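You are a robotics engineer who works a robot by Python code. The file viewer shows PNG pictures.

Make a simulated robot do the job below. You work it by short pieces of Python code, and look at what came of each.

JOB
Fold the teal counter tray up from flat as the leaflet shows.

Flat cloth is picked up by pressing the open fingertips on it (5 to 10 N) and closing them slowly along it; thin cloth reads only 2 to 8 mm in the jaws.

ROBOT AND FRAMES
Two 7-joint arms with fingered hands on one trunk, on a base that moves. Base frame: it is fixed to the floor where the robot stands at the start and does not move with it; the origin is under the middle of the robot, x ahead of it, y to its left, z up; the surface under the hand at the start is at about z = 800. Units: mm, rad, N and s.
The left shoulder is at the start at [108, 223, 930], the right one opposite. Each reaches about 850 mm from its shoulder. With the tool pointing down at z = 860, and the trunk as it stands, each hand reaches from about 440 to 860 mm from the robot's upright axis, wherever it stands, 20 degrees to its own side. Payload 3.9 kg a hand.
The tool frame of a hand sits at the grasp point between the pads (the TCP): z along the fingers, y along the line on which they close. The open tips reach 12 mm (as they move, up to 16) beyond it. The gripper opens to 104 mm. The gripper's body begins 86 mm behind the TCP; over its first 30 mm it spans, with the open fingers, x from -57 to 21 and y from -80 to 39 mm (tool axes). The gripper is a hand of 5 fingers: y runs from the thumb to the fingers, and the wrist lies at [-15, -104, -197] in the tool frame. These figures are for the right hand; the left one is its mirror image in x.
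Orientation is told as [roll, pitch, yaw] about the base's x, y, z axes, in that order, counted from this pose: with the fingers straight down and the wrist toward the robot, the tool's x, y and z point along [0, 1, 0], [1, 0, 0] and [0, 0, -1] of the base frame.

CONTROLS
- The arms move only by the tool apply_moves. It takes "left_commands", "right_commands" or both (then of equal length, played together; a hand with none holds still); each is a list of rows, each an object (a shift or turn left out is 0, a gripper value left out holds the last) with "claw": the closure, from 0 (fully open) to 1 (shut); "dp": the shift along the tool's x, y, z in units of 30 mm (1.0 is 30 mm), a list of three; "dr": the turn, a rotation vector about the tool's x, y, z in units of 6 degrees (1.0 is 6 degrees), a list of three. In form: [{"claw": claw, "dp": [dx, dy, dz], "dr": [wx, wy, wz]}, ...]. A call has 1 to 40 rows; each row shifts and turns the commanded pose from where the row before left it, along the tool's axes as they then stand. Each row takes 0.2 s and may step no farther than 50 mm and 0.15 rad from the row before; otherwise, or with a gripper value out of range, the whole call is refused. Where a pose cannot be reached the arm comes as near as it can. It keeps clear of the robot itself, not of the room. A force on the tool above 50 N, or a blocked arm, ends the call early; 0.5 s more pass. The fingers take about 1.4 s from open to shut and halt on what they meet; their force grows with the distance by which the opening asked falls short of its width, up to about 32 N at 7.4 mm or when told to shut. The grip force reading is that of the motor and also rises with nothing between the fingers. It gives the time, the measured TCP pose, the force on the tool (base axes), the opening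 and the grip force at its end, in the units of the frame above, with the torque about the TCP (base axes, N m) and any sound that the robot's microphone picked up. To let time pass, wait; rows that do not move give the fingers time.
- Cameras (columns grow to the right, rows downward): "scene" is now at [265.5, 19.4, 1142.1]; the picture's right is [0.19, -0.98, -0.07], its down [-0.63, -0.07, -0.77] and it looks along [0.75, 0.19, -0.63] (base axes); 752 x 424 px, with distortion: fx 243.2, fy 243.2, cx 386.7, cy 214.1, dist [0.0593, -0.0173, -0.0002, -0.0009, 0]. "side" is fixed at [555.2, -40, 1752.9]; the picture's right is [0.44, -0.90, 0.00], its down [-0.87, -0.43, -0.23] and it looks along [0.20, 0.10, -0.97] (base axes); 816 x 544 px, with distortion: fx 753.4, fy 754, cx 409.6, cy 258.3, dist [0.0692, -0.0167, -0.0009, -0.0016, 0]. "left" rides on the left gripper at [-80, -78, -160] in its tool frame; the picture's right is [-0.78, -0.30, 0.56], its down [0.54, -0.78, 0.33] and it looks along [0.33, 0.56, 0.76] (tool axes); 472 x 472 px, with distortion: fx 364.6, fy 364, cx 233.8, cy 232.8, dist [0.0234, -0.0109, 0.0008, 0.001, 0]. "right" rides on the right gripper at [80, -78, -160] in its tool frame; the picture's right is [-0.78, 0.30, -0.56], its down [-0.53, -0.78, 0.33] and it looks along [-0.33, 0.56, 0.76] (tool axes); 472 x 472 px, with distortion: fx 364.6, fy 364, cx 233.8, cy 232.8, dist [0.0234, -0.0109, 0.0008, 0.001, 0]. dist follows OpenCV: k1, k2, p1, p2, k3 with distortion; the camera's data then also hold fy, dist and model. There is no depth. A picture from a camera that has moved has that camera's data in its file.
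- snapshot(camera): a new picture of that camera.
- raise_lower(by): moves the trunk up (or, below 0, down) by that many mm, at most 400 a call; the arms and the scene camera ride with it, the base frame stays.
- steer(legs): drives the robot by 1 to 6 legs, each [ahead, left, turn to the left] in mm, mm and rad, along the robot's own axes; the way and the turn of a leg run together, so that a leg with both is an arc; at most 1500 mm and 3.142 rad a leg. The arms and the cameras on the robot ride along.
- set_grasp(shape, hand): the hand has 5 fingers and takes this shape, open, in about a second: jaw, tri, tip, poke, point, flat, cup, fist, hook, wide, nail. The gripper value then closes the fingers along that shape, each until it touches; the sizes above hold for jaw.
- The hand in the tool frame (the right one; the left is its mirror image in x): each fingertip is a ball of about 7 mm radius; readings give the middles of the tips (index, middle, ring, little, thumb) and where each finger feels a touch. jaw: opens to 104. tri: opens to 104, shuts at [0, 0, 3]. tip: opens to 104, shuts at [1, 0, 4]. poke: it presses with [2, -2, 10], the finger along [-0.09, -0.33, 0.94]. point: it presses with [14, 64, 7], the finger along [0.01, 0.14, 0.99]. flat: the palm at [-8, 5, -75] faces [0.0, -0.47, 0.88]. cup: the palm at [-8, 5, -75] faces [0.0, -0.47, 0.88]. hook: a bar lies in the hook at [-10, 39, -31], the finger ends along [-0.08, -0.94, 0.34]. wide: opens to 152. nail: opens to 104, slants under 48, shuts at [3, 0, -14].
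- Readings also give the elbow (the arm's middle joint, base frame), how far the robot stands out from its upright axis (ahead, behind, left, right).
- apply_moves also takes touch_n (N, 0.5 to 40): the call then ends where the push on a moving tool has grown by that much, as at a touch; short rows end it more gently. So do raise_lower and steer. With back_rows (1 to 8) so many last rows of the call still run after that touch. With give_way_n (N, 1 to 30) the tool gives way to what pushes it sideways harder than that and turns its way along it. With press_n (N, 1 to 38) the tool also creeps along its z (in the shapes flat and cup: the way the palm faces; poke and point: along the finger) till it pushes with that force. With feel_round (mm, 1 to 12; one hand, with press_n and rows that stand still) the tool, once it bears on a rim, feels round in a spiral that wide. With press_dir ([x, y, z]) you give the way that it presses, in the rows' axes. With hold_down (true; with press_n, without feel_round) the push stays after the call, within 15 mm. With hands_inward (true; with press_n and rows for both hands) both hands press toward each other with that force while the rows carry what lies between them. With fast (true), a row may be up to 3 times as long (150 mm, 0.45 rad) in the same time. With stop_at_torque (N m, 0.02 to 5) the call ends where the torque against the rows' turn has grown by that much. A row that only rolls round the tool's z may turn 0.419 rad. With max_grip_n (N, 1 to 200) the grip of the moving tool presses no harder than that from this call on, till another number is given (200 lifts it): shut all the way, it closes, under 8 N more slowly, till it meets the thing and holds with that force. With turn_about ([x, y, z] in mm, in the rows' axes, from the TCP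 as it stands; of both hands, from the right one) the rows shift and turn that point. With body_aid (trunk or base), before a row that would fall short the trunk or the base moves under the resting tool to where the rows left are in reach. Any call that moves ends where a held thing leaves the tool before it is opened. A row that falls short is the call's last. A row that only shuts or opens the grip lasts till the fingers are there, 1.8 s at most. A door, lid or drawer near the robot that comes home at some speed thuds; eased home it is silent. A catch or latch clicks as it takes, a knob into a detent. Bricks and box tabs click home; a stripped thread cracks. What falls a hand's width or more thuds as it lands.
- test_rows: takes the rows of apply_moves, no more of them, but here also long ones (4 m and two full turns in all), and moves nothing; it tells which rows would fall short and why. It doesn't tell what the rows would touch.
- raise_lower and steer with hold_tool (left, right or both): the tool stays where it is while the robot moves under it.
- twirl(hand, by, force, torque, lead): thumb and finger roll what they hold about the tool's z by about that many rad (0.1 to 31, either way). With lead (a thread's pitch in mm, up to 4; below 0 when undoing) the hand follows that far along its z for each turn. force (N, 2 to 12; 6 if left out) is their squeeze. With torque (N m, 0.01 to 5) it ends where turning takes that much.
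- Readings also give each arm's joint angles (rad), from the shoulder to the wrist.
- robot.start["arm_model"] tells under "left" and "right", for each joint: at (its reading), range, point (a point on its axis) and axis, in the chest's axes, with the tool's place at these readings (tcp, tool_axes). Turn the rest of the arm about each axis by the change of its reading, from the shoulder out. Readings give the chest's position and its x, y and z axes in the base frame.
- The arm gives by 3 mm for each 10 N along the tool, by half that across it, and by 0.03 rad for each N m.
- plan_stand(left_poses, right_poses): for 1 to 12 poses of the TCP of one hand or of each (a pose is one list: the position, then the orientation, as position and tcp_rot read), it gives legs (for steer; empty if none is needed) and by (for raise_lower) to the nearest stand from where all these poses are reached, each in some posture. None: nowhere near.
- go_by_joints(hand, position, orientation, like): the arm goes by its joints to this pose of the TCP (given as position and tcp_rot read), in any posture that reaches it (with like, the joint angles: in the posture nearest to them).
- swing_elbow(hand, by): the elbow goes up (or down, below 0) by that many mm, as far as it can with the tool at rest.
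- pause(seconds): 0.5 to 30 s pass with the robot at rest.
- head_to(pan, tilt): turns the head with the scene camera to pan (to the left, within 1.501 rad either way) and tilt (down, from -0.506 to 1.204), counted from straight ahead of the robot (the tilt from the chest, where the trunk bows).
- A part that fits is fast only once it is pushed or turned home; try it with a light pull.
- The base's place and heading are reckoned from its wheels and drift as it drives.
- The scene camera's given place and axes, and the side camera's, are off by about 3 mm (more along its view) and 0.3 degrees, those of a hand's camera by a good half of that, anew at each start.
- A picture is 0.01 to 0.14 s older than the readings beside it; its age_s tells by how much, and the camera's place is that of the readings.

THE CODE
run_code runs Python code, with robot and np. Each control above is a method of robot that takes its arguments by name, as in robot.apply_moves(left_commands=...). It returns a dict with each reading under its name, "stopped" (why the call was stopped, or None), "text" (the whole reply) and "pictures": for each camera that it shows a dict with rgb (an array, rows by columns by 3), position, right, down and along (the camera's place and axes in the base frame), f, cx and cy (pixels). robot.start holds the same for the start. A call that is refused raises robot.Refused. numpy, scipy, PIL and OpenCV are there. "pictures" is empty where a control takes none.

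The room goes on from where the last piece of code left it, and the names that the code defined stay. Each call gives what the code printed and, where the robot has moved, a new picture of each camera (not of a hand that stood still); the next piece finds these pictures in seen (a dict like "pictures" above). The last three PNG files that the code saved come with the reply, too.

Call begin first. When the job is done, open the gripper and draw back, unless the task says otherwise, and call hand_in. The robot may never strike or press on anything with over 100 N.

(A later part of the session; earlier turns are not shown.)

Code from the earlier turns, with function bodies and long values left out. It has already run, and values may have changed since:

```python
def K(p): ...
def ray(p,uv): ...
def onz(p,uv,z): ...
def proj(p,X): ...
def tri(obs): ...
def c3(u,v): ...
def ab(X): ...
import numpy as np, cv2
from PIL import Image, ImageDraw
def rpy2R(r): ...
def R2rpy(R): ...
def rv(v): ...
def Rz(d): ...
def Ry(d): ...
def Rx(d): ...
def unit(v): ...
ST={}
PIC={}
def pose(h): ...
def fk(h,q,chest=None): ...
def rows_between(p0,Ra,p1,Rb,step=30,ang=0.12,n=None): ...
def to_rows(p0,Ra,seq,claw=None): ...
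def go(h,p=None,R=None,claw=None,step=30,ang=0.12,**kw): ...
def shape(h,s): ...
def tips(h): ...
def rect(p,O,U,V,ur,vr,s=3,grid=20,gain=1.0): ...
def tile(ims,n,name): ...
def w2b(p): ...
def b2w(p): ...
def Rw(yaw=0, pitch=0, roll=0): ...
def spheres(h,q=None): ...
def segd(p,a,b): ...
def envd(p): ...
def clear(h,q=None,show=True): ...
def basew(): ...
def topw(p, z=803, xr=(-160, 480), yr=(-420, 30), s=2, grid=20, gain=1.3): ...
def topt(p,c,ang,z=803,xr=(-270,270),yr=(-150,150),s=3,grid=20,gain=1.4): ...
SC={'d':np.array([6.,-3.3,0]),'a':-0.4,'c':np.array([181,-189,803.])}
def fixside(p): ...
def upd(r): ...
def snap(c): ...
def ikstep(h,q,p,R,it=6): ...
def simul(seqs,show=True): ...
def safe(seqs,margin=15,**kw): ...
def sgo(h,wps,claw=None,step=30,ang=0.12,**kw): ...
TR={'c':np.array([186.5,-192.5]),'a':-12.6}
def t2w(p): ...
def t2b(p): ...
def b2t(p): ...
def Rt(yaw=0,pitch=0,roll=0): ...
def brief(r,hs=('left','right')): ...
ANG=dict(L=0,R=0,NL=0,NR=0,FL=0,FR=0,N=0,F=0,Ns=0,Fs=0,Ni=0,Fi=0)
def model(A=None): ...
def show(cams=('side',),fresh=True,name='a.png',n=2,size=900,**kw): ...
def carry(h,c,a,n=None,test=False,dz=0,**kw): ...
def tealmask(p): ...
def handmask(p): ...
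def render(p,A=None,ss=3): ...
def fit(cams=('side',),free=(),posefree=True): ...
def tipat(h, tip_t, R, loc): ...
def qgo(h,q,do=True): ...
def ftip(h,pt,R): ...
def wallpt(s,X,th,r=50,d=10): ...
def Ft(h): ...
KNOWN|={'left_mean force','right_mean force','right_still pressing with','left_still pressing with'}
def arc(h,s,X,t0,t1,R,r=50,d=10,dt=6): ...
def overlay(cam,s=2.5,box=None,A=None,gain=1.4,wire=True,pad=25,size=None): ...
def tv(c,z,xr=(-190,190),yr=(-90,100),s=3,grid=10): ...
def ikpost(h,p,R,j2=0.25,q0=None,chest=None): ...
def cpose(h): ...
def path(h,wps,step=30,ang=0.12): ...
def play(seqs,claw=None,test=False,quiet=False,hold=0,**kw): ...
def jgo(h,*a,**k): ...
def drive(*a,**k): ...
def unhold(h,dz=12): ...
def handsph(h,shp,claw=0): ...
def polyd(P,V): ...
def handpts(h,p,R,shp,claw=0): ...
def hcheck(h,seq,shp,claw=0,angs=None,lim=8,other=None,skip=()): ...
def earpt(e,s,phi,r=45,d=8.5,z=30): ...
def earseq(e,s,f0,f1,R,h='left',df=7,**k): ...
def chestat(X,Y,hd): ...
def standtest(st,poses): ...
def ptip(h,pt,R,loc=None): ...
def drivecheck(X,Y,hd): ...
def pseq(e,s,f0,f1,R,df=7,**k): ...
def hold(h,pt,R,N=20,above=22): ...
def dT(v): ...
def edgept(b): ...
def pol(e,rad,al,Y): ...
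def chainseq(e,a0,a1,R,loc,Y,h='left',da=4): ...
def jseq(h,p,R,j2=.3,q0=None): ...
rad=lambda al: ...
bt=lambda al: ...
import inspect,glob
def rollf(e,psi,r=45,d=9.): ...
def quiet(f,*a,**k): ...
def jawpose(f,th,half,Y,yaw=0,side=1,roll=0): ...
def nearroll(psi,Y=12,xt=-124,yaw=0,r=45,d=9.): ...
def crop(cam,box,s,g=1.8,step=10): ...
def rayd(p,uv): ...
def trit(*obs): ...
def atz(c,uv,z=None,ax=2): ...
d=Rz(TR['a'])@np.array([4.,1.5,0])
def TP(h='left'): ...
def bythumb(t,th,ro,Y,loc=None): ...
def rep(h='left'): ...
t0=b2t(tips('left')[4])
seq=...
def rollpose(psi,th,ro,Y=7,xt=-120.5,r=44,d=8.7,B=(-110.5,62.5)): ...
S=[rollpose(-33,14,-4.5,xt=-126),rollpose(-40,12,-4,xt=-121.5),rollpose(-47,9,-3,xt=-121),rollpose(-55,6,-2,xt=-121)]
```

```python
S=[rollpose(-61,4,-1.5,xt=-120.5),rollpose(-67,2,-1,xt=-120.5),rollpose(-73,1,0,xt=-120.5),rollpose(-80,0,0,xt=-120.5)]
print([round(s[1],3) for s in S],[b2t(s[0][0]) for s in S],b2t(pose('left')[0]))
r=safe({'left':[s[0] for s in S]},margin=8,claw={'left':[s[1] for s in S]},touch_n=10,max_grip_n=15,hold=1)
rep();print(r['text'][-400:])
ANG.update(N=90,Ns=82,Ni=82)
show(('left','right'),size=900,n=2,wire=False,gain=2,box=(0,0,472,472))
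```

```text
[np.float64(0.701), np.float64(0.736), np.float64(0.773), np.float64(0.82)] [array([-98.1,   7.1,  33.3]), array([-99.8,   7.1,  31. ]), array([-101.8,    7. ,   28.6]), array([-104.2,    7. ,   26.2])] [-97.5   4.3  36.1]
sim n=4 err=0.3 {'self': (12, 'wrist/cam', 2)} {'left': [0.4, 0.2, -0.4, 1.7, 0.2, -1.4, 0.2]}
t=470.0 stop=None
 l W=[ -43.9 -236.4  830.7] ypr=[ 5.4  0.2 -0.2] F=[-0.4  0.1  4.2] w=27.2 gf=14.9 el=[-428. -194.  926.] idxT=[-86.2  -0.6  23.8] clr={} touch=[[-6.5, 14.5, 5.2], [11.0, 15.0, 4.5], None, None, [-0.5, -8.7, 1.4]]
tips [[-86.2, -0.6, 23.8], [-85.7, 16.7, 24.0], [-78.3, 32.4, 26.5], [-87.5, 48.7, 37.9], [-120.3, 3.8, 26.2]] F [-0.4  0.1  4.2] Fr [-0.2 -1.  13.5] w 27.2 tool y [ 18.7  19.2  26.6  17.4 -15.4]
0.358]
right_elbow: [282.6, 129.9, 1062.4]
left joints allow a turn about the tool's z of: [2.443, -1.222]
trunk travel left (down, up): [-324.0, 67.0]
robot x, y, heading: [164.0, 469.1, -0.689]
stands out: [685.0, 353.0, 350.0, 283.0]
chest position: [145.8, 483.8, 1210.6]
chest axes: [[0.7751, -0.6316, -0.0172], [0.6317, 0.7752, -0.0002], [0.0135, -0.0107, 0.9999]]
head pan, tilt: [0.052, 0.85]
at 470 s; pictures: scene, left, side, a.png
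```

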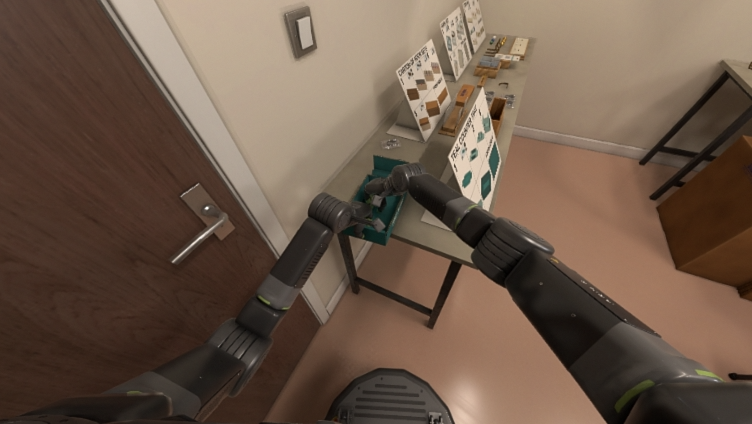

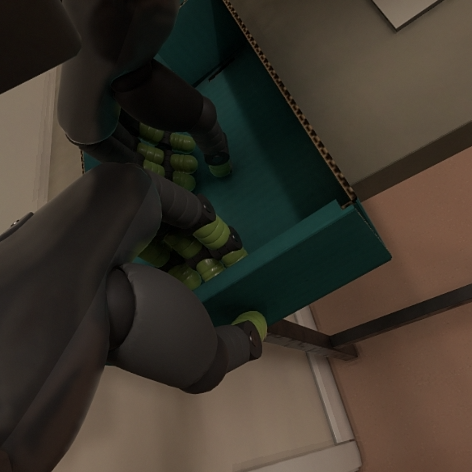

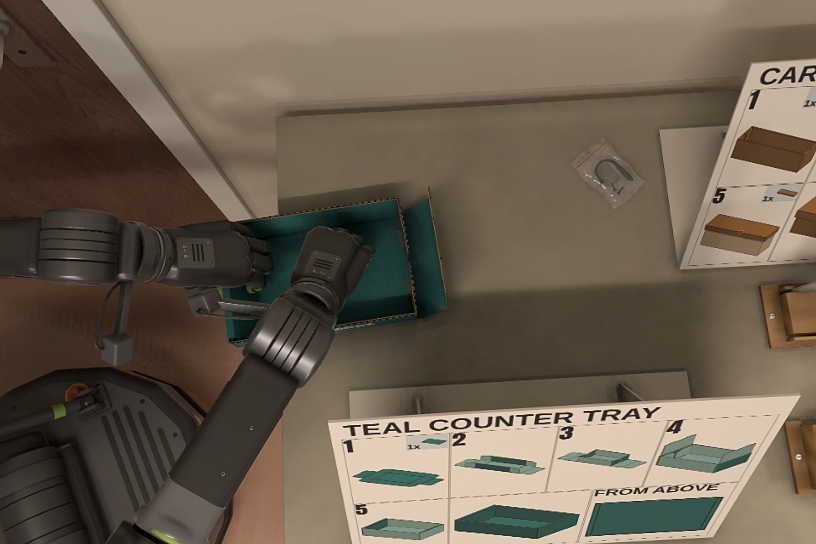

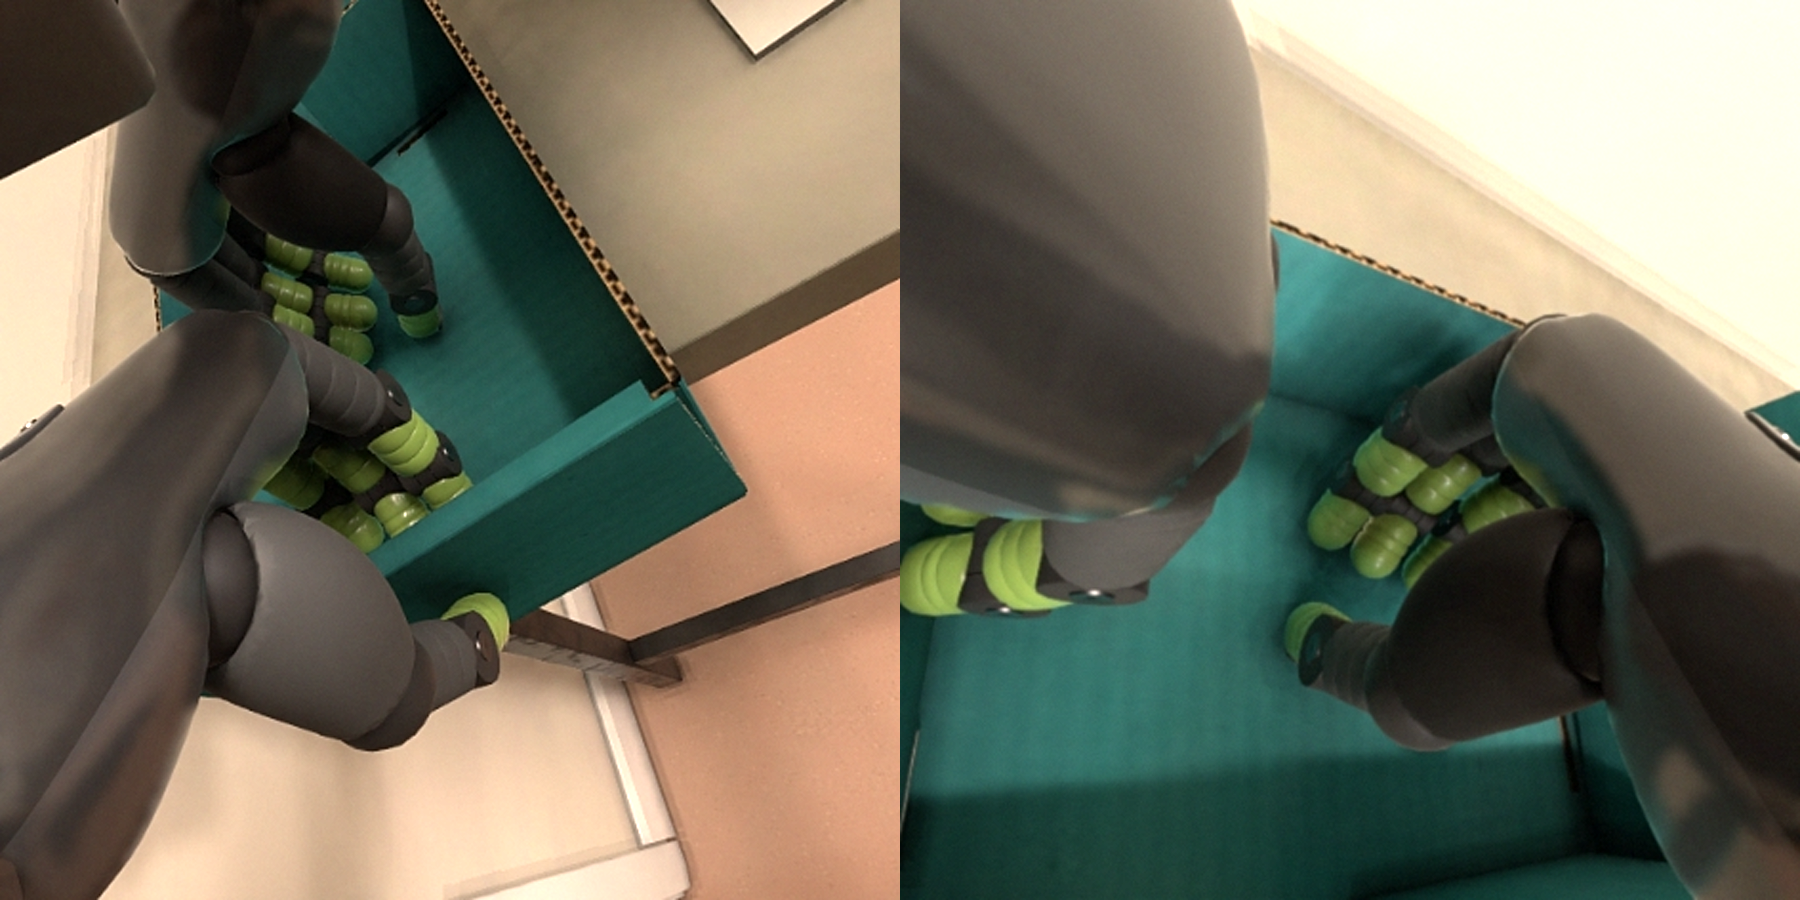

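```python
print('tab',atz('right',(8.9,383),0),atz('right',(2.6,430),0))
p,R=cpose('left')
seq=[(p+dT([-k*.6,0,0]),R) for k in (1,2,3,4)]
r=play({'left':seq},claw={'left':[.88,.94,1,1]},max_grip_n=26,hold=4)
rep();print([l for l in r['text'].split('\n') if 'sound' in l.lower() or 'click' in l.lower() or 'heard' in l.lower()])
```

```text
tab [-80.6 -26.3   0. ] [-80.  -41.6   0. ]
t=471.7 stop=None
 l W=[ -43.2 -236.9  831.1] ypr=[ 5.2  0.6 -0.1] F=[0.6 0.7 7.4] w=19.8 gf=25.9 el=[-431. -191.  919.] idxT=[-86.2  -2.4  22.6] clr={} touch=[[-7.3, 13.4, 4.6], [10.3, 13.8, 6.2], [26.2, 12.8, 0.5], None, [-0.9, -8.0, 0.7]]
tips [[-86.2, -2.4, 22.6], [-85.7, 15.5, 24.1], [-86.2, 31.7, 26.8], [-88.8, 47.1, 39.4], [-117.4, 3.7, 26.0]] F [0.7 0.6 7.4] Fr [ 0.3 -1.5 13.8] w 19.8 tool y [ 18.   18.5  17.9  15.4 -13.2]
[]
at 472 s; pictures: scene, left, side
```

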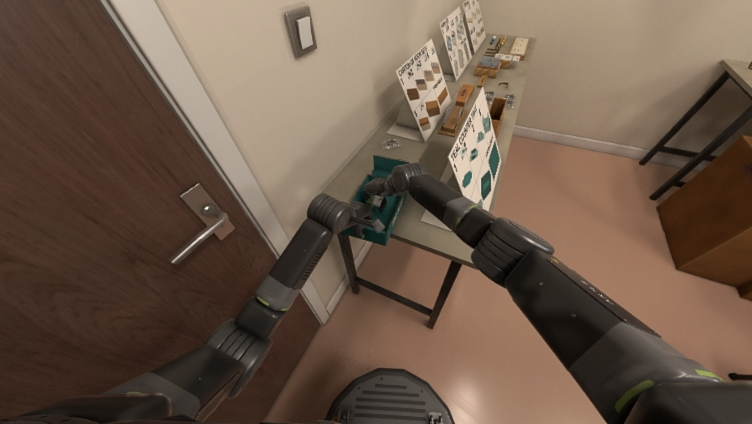

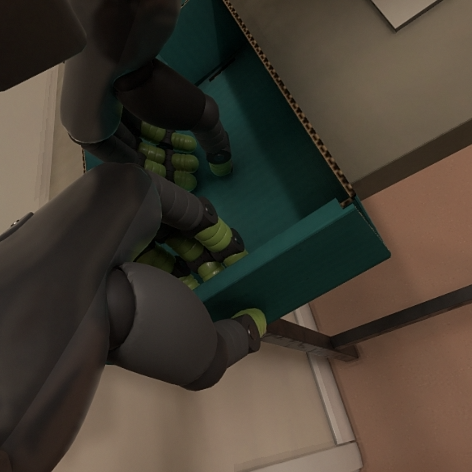

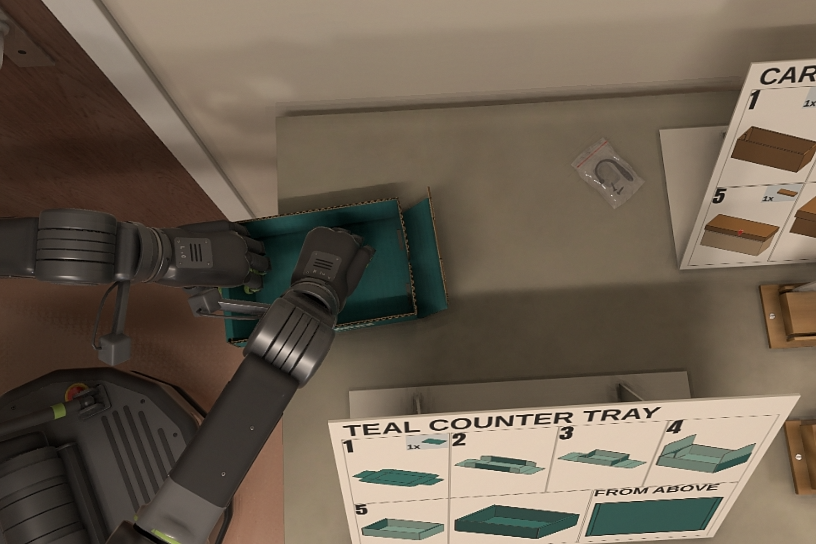

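```python
snap('right');a0=crop('right',(0,280,130,472),4.5,2.2)
print(b2t(cpose('left')[0]),b2t(pose('left')[0]))
p,R=cpose('left');lt=np.array([-0.9,-8,0.7]);t=p+R@lt
seq=[]
for k in range(1,6):
    Rk=Rt(0,1.6*k,0);seq.append((t+dT([0,0,.5*k])-Rk@lt,Rk))
r=play({'left':seq},claw={'left':1},max_grip_n=26,hold=3)
rep();print([l for l in r['text'].split('\n') if 'sound' in l.lower() or 'click' in l.lower() or 'heard' in l.lower()])
snap('right');snap('left')
tile([a0,crop('right',(0,280,130,472),4.5,2.2),crop('left',(200,150,400,350),4.3,2.2)],3,'a.png')
```

```text
[-106.6    7.    26.2] [-104.2    4.8   27.3]
t=473.9 stop=None
 l W=[ -46.7 -237.6  830.2] ypr=[ 5.5  7.3 -0.1] F=[-5.1  0.3  1.1] w=12.2 gf=26.1 el=[-460. -196.  913.] idxT=[-96.4   0.3  25.3] clr={} touch=[[-3.2, 6.2, 1.6], [11.1, 7.1, 2.5], [26.6, 8.2, -2.1], [43.0, 8.8, -13.3], [-0.2, -2.1, 1.4]]
tips [[-96.4, 0.3, 25.3], [-94.5, 16.4, 24.5], [-95.1, 32.0, 29.4], [-96.3, 47.5, 41.4], [-113.5, 4.2, 24.2]] F [-5.1  0.7  1.1] Fr [ 0.9 -0.4 13.1] w 12.2 tool y [11.1 12.9 13.  13.3 -6. ]
[]
at 474 s; pictures: scene, left, side
```

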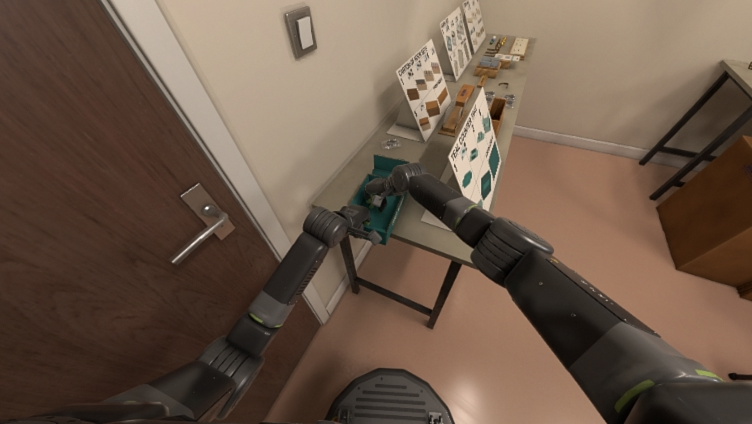

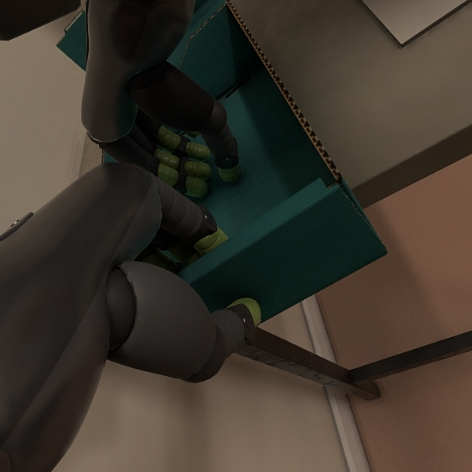

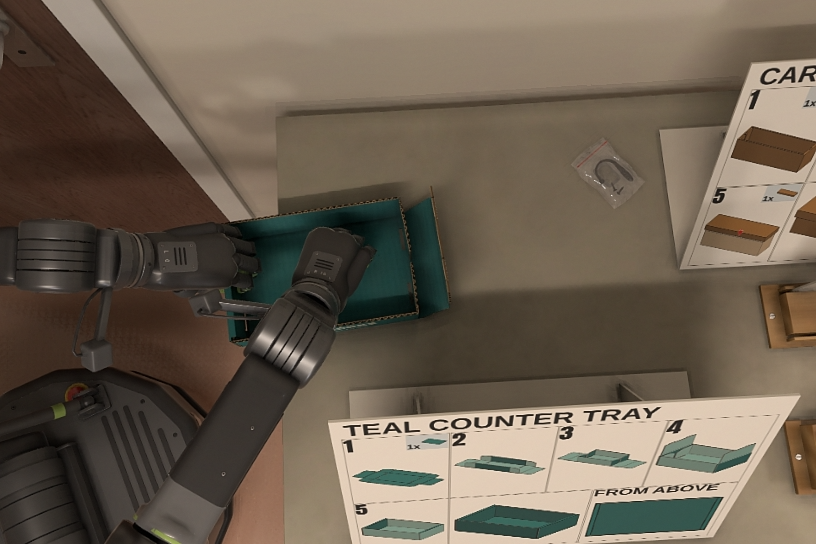

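```python
print(r['text'])
tile([crop('right',(0,280,130,472),4.5,2.2),crop('left',(200,130,400,330),4.3,2.4),crop('side',(205,205,305,355),5.7,2)],3,'b.png')
```

```text
t: 473.9
left_position: [619.3, 228.5, 830.2]
left_tcp_rot: [-0.001, -0.127, -0.96]
left_ft_force: [-2.3, 4.6, 1.1]
left_mean force: [-2.91, 4.86, 0.45]
left_ft_torque: [0.04, 0.07, -0.12]
left_grip_width: 12.2
left_finger_force: 26.1
left_shape: jaw
left_fingertips: [[-4.1, 11.1, 2.5], [12.0, 12.9, 3.6], [27.6, 13.0, -1.4], [43.0, 13.3, -13.5], [-0.2, -6.0, 1.5]]
left_touch: [[-3.2, 6.2, 1.6], [11.1, 7.1, 2.5], [26.6, 8.2, -2.1], [43.0, 8.8, -13.3], [-0.2, -2.1, 1.4]]
left_joint angles: [0.344, 0.237, -0.463, 1.796, 0.185, -1.222, 0.26]
left_elbow: [451.6, 608.2, 912.9]
right_position: [689.1, 132.0, 815.5]
right_tcp_rot: [-0.001, -0.057, 0.19]
right_ft_force: [0.2, -1.0, 13.1]
right_mean force: [0.06, -2.16, 12.74]
right_still pressing with: 14
right_ft_torque: [-0.01, 0.25, 0.03]
right_grip_width: 17.8
right_finger_force: 0.1
right_shape: jaw
right_fingertips: [[6.4, 14.8, 3.8], [-11.2, 13.9, 3.1], [-27.1, 15.7, 1.8], [-43.6, 18.4, -11.9], [0.1, -14.5, 2.1]]
right_touch: [-, -, -, -, [3.2, -18.2, 10.8]]
right_joint angles: [1.094, -0.052, -1.127, 0.635, 1.15, -0.754, -0.367]
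right_elbow: [282.6, 130.8, 1063.4]
left joints allow a turn about the tool's z of: [3.316, -0.873]
trunk travel left (down, up): [-324.0, 67.0]
robot x, y, heading: [164.0, 469.1, -0.689]
stands out: [686.0, 353.0, 359.0, 282.0]
chest position: [145.5, 485.5, 1210.1]
chest axes: [[0.775, -0.6317, -0.017], [0.6318, 0.7752, -0.0005], [0.0135, -0.0103, 0.9999]]
head pan, tilt: [0.052, 0.85]
at 474 s; pictures: none, as the robot has not moved
```

```python
import os
print(os.getcwd(),[(f,os.path.getsize(f),Image.open(f).size) for f in glob.glob('*.png')][-8:])
tile([crop('right',(0,280,130,472),4.5,2.2),crop('left',(200,130,400,330),4.3,2.4)],2,'c.png')
```

```text
/workdir/runs/start0 [('a.png', 998734, (2580, 864)), ('c.png', 617092, (1380, 840)), ('b.png', 1076460, (2580, 864))]
at 474 s; pictures: c.png
```

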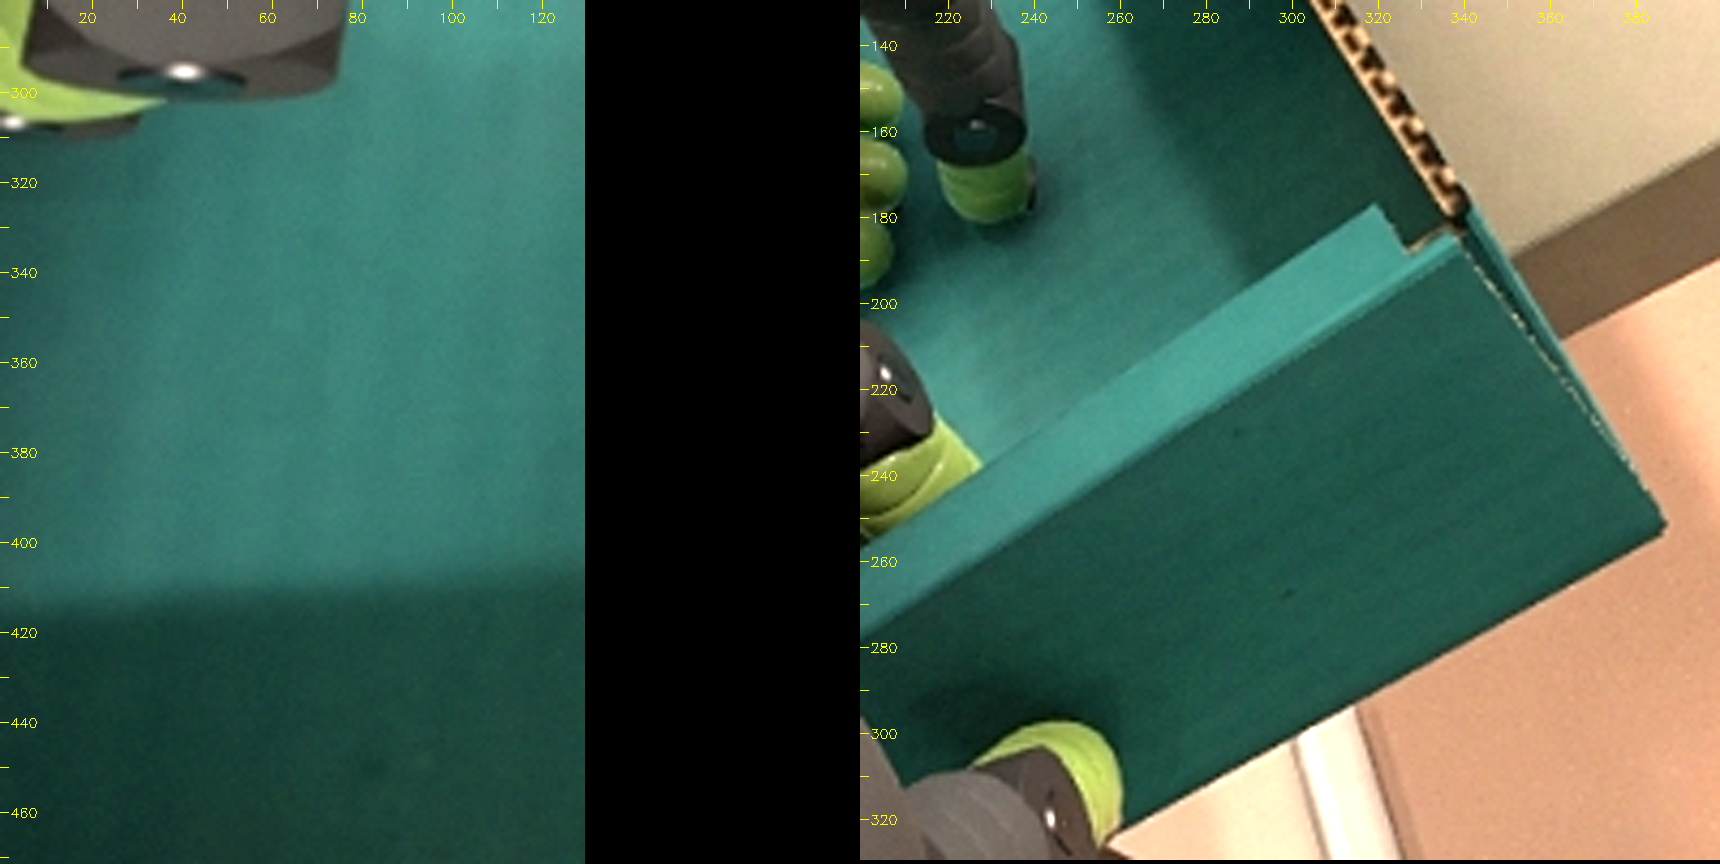

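```python
def snd(r): print('SOUND',[(k,v) for k,v in r.items() if k not in KNOWN and any(w in (k+str(v)).lower() for w in ('sound','click','heard','thud','crack')) and k not in('text','pictures')])
p,R=cpose('left');lt=np.array([-0.2,2.5,2]);t=p+R@lt
seq=[]
for k in range(1,8):
    Rk=Rt(0,8-1.6*k,0);seq.append((t+dT([-min(k,3)*.8,0,-.1*k])-Rk@lt,Rk))
r=play({'left':seq},claw={'left':1},max_grip_n=26,hold=3)
rep();snd(r)
snap('left');snap('side')
tile([crop('left',(200,130,420,350),4,2.4),crop('side',(205,205,305,355),5.7,2)],2,'c.png')
```

```text
t=476.3 stop=None
 l W=[ -46.4 -237.5  832. ] ypr=[ 5.3 -3.2 -0.2] F=[ 0.2  0.8 -0.9] w=7.8 gf=26.0 el=[-420. -191.  925.] idxT=[-98.1  -0.8  24.2] clr={} touch=[[-6.3, 6.0, 4.1], [11.0, 5.7, 4.4], [26.9, 6.6, -1.7], None, [-0.8, -4.1, 0.6]]
tips [[-98.1, -0.8, 24.2], [-97.0, 15.7, 23.6], [-95.4, 31.6, 28.5], [-96.2, 48.6, 40.1], [-116.2, 3.4, 27.7]] F [ 0.3  0.8 -0.9] Fr [ 3.3 -1.7 13.4] w 7.8 tool y [ 9.6 10.7 12.  10.6 -8.7]
SOUND []
at 476 s; pictures: scene, right, left, side, c.png
```

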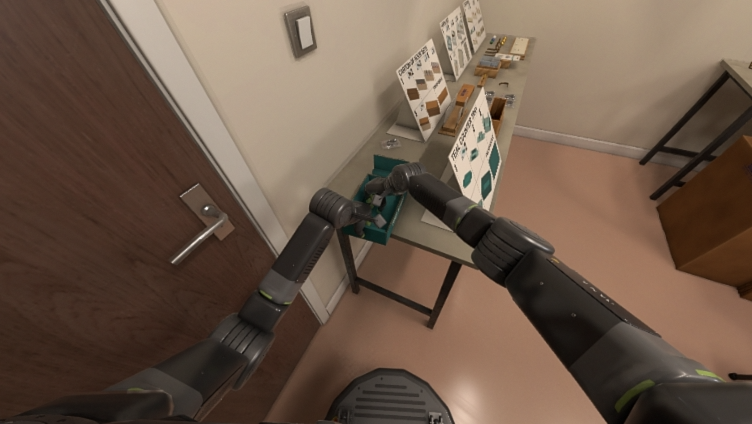

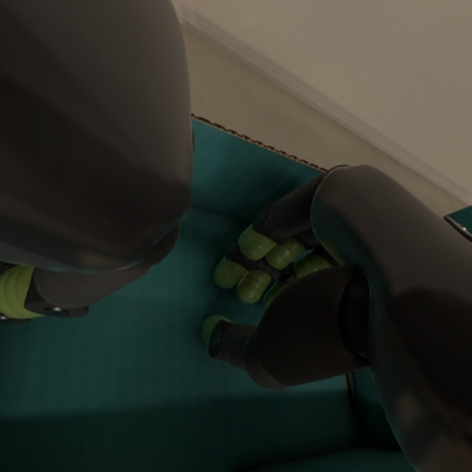

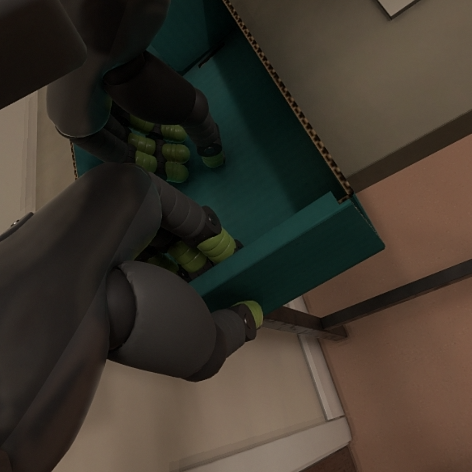

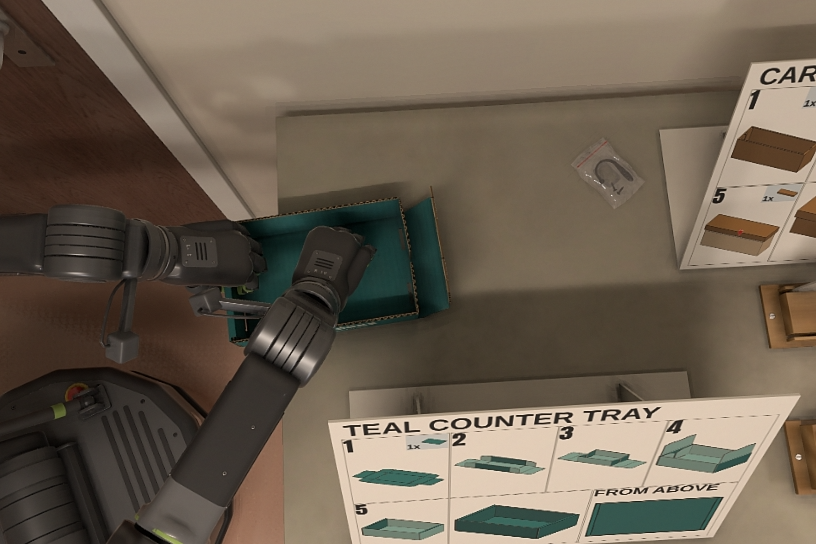

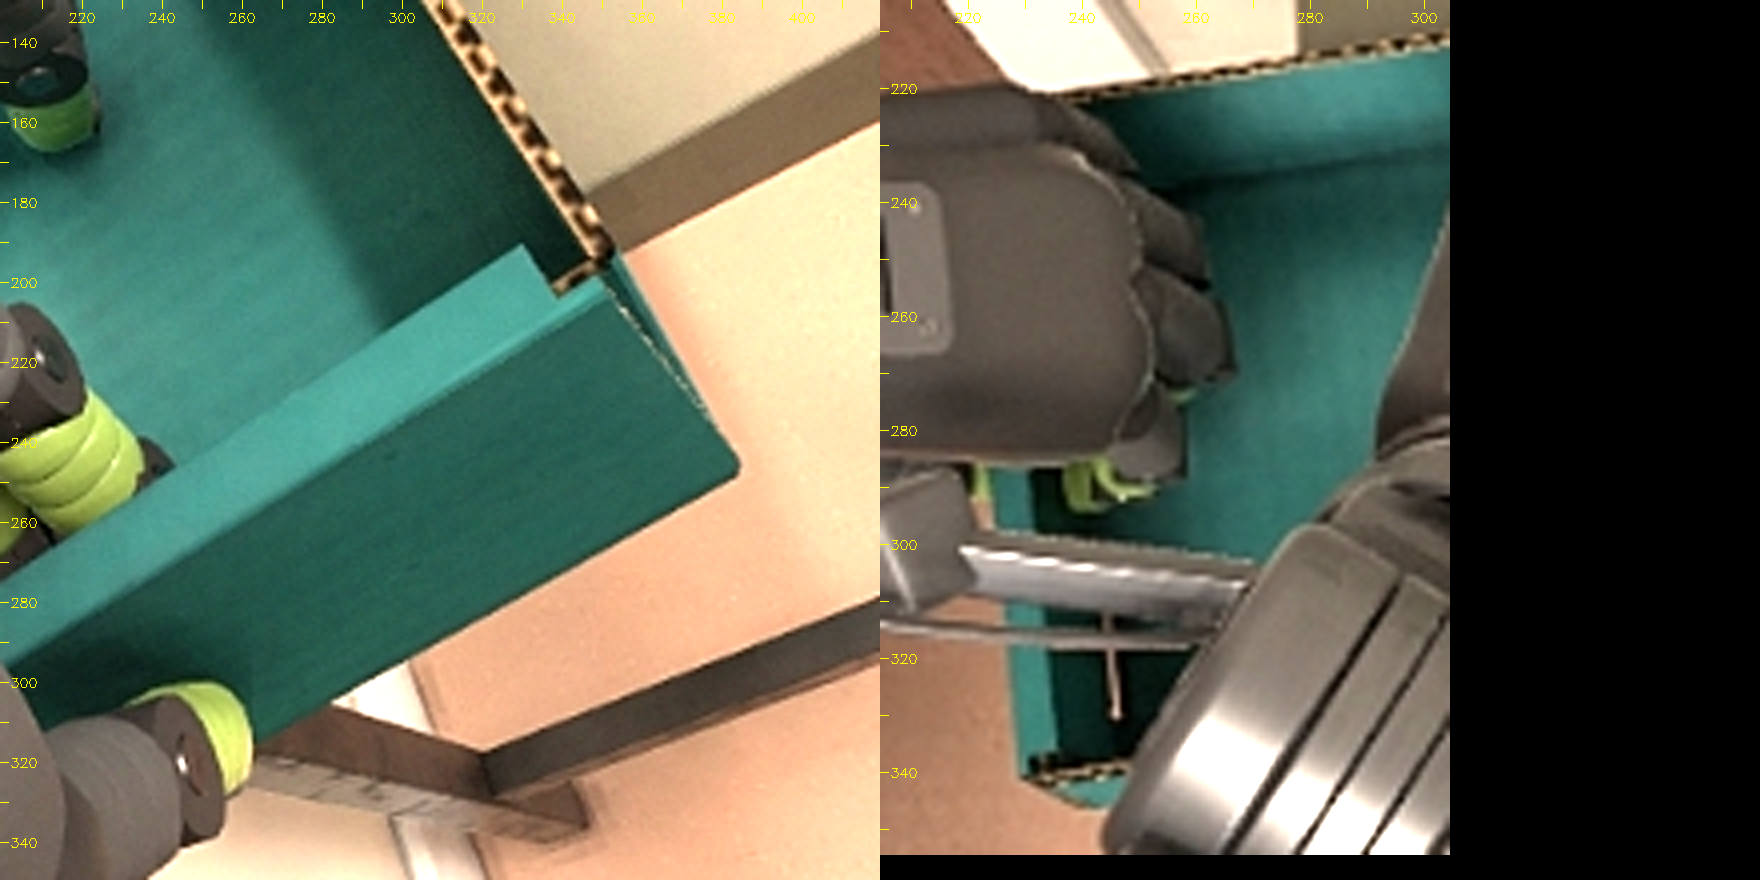

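```python
p,R=cpose('left')
r=play({'left':[(p,R)]*4},claw={'left':[.93,.87,.81,.75]},hold=3)
rep();snd(r)
snap('left');snap('side')
tile([crop('left',(200,130,420,350),4,2.4),crop('side',(205,255,285,355),8.7,2.5)],2,'c.png')
```

```text
t=479.1 stop=None
 l W=[ -47.1 -237.4  832. ] ypr=[ 5.3 -3.3 -0.2] F=[-1.3  0.3 -0.7] w=26.3 gf=0.0 el=[-420. -191.  925.] idxT=[-88.1  -2.2  23.1] clr={}
  heard: click, click, click, click
tips [[-88.1, -2.2, 23.1], [-88.6, 15.3, 23.0], [-87.4, 32.5, 27.1], [-84.2, 47.8, 38.4], [-128.9, 4.6, 27.4]] F [-1.3  0.4 -0.7] Fr [ 2.5 -1.8 14.8] w 26.3 tool y [ 20.3  19.8  20.7  23.3 -20.7]
SOUND [('heard', 'click, click, click, click')]
at 479 s; pictures: scene, left, side, c.png
```

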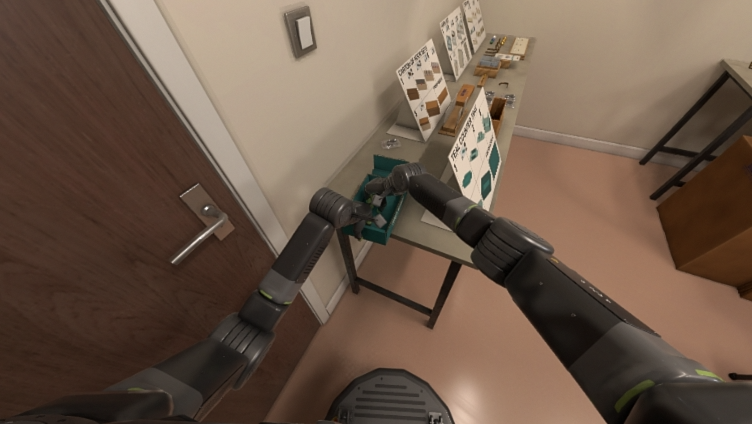

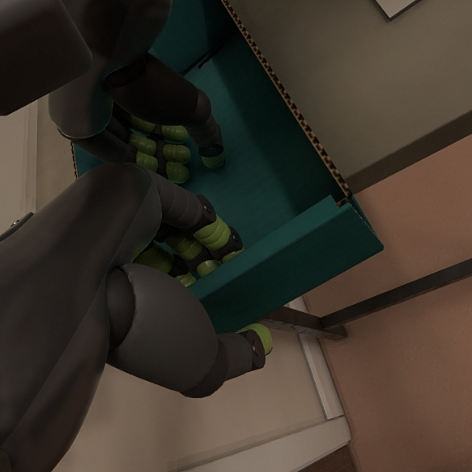

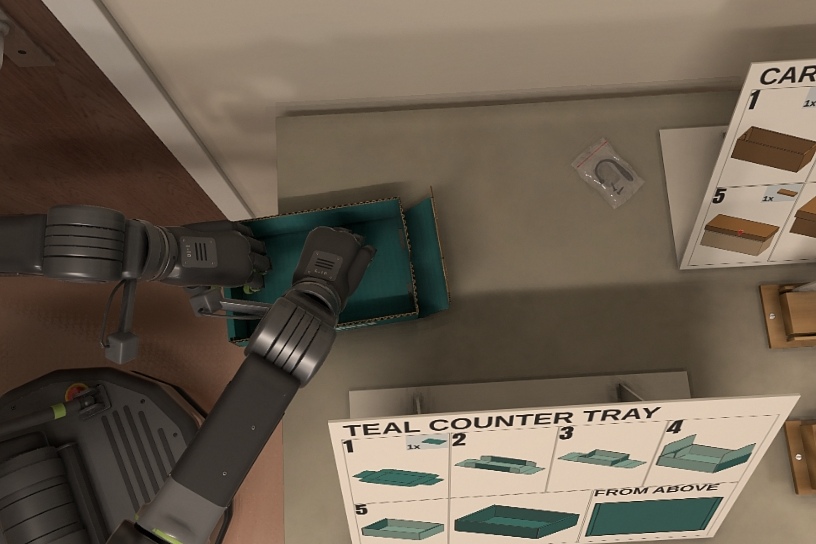

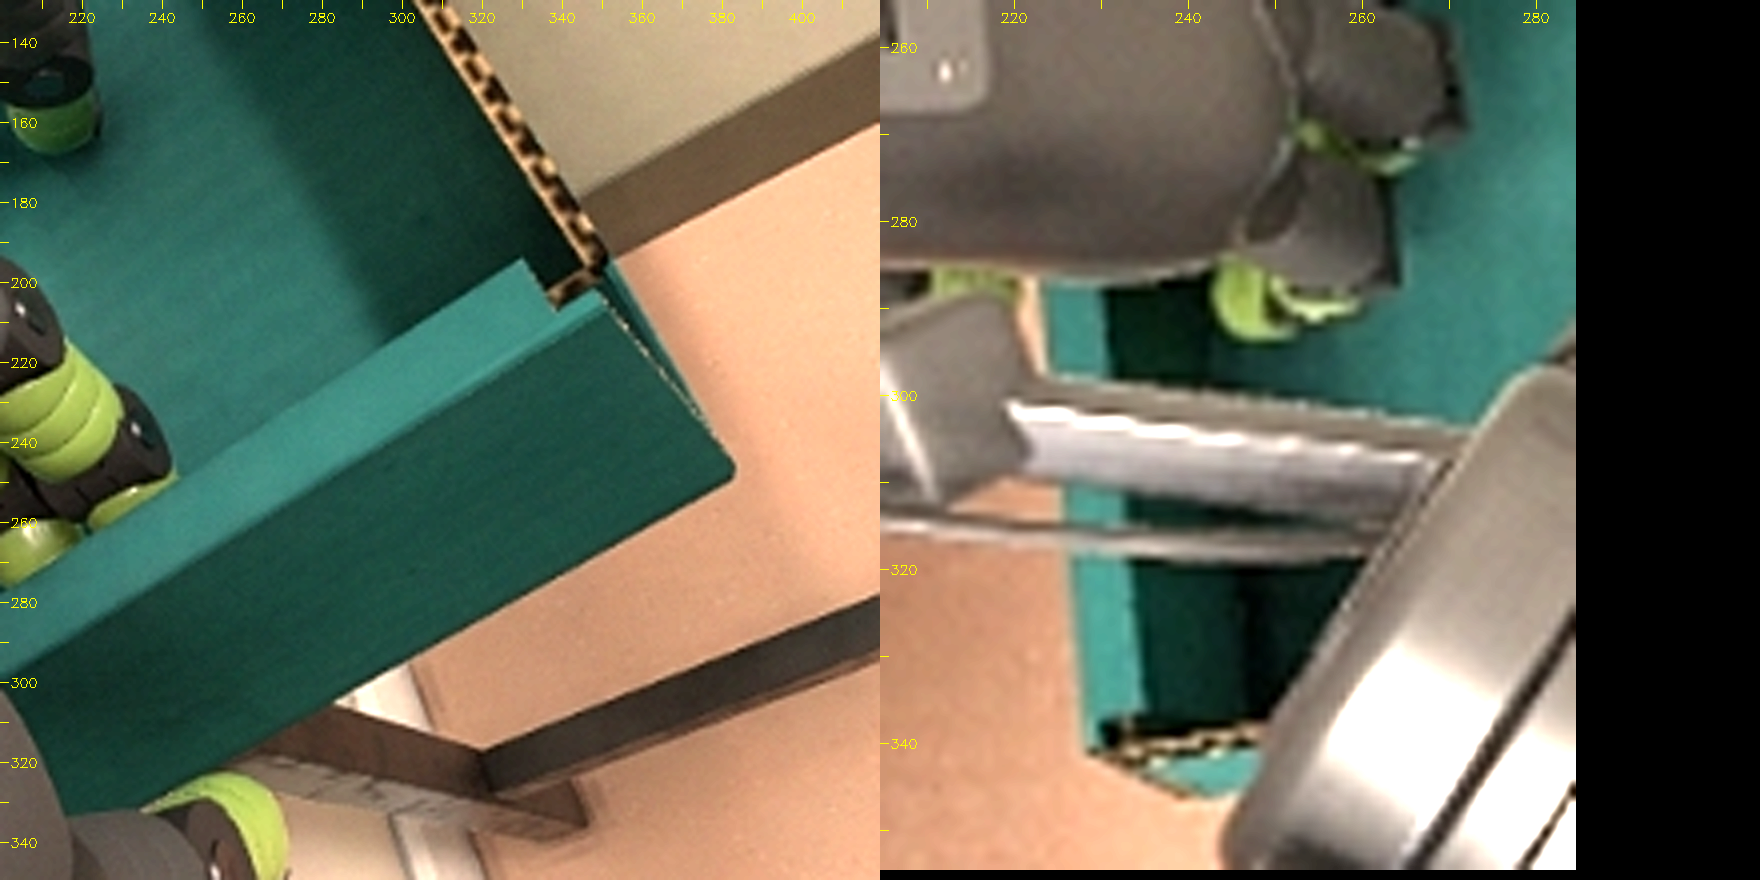

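```python
ANG.update(N=90,Ns=90,Ni=90)
d=Rz(TR['a'])@np.array([1.5,0,0]);TR['c']=TR['c']+d[:2]
seq=path('left',[(t2b([-108,10,45]),Rt(0,0,0)),(t2b([-108,20,70]),Rt(0,3,-5)),(t2b([-110,28,92]),Rt(0,8,-7)),(t2b([-190,30,105]),Rt(0,15,-4)),(t2b([-220,25,125]),Rt(0,15,0))],step=12)
oth=('right',*pose('right'),'jaw',.85)
b=hcheck('left',seq,'jaw',.75,other=oth,lim=5)
r=safe({'left':seq},margin=6,touch_n=5)
snd(r)
for c in ('side','scene','left','right'): snap(c)
fit(('side',),())
show(('side','scene','left','right'),fresh=False,size=800,n=2)
```

```text
hcheck {'Ni:i3': (5.0, 0), 'other': (14.8, 1, 'palm', 'cam')}
sim n=18 err=0.2 {'l-handle': (72, 'fore', 6), 'self': (9, 'wrist/cam', 0)} {'left': [0.1, 0.4, -0.3, 2.4, 0.3, -1.4, 0.3]}
t=487.0 stop=None
 l W=[-159.  -229.3  926.6] ypr=[ 5.4 14.8 -0.2] F=[-0.5  0.2  0.3] w=26.3 gf=0.0 el=[-547. -167.  908.] idxT=[-199.7   16.5  124.1] clr={}
SOUND []
fit 11689 [  63.3 -231.2] 5.4 {}
at 487 s; pictures: scene, left, side, a.png
```

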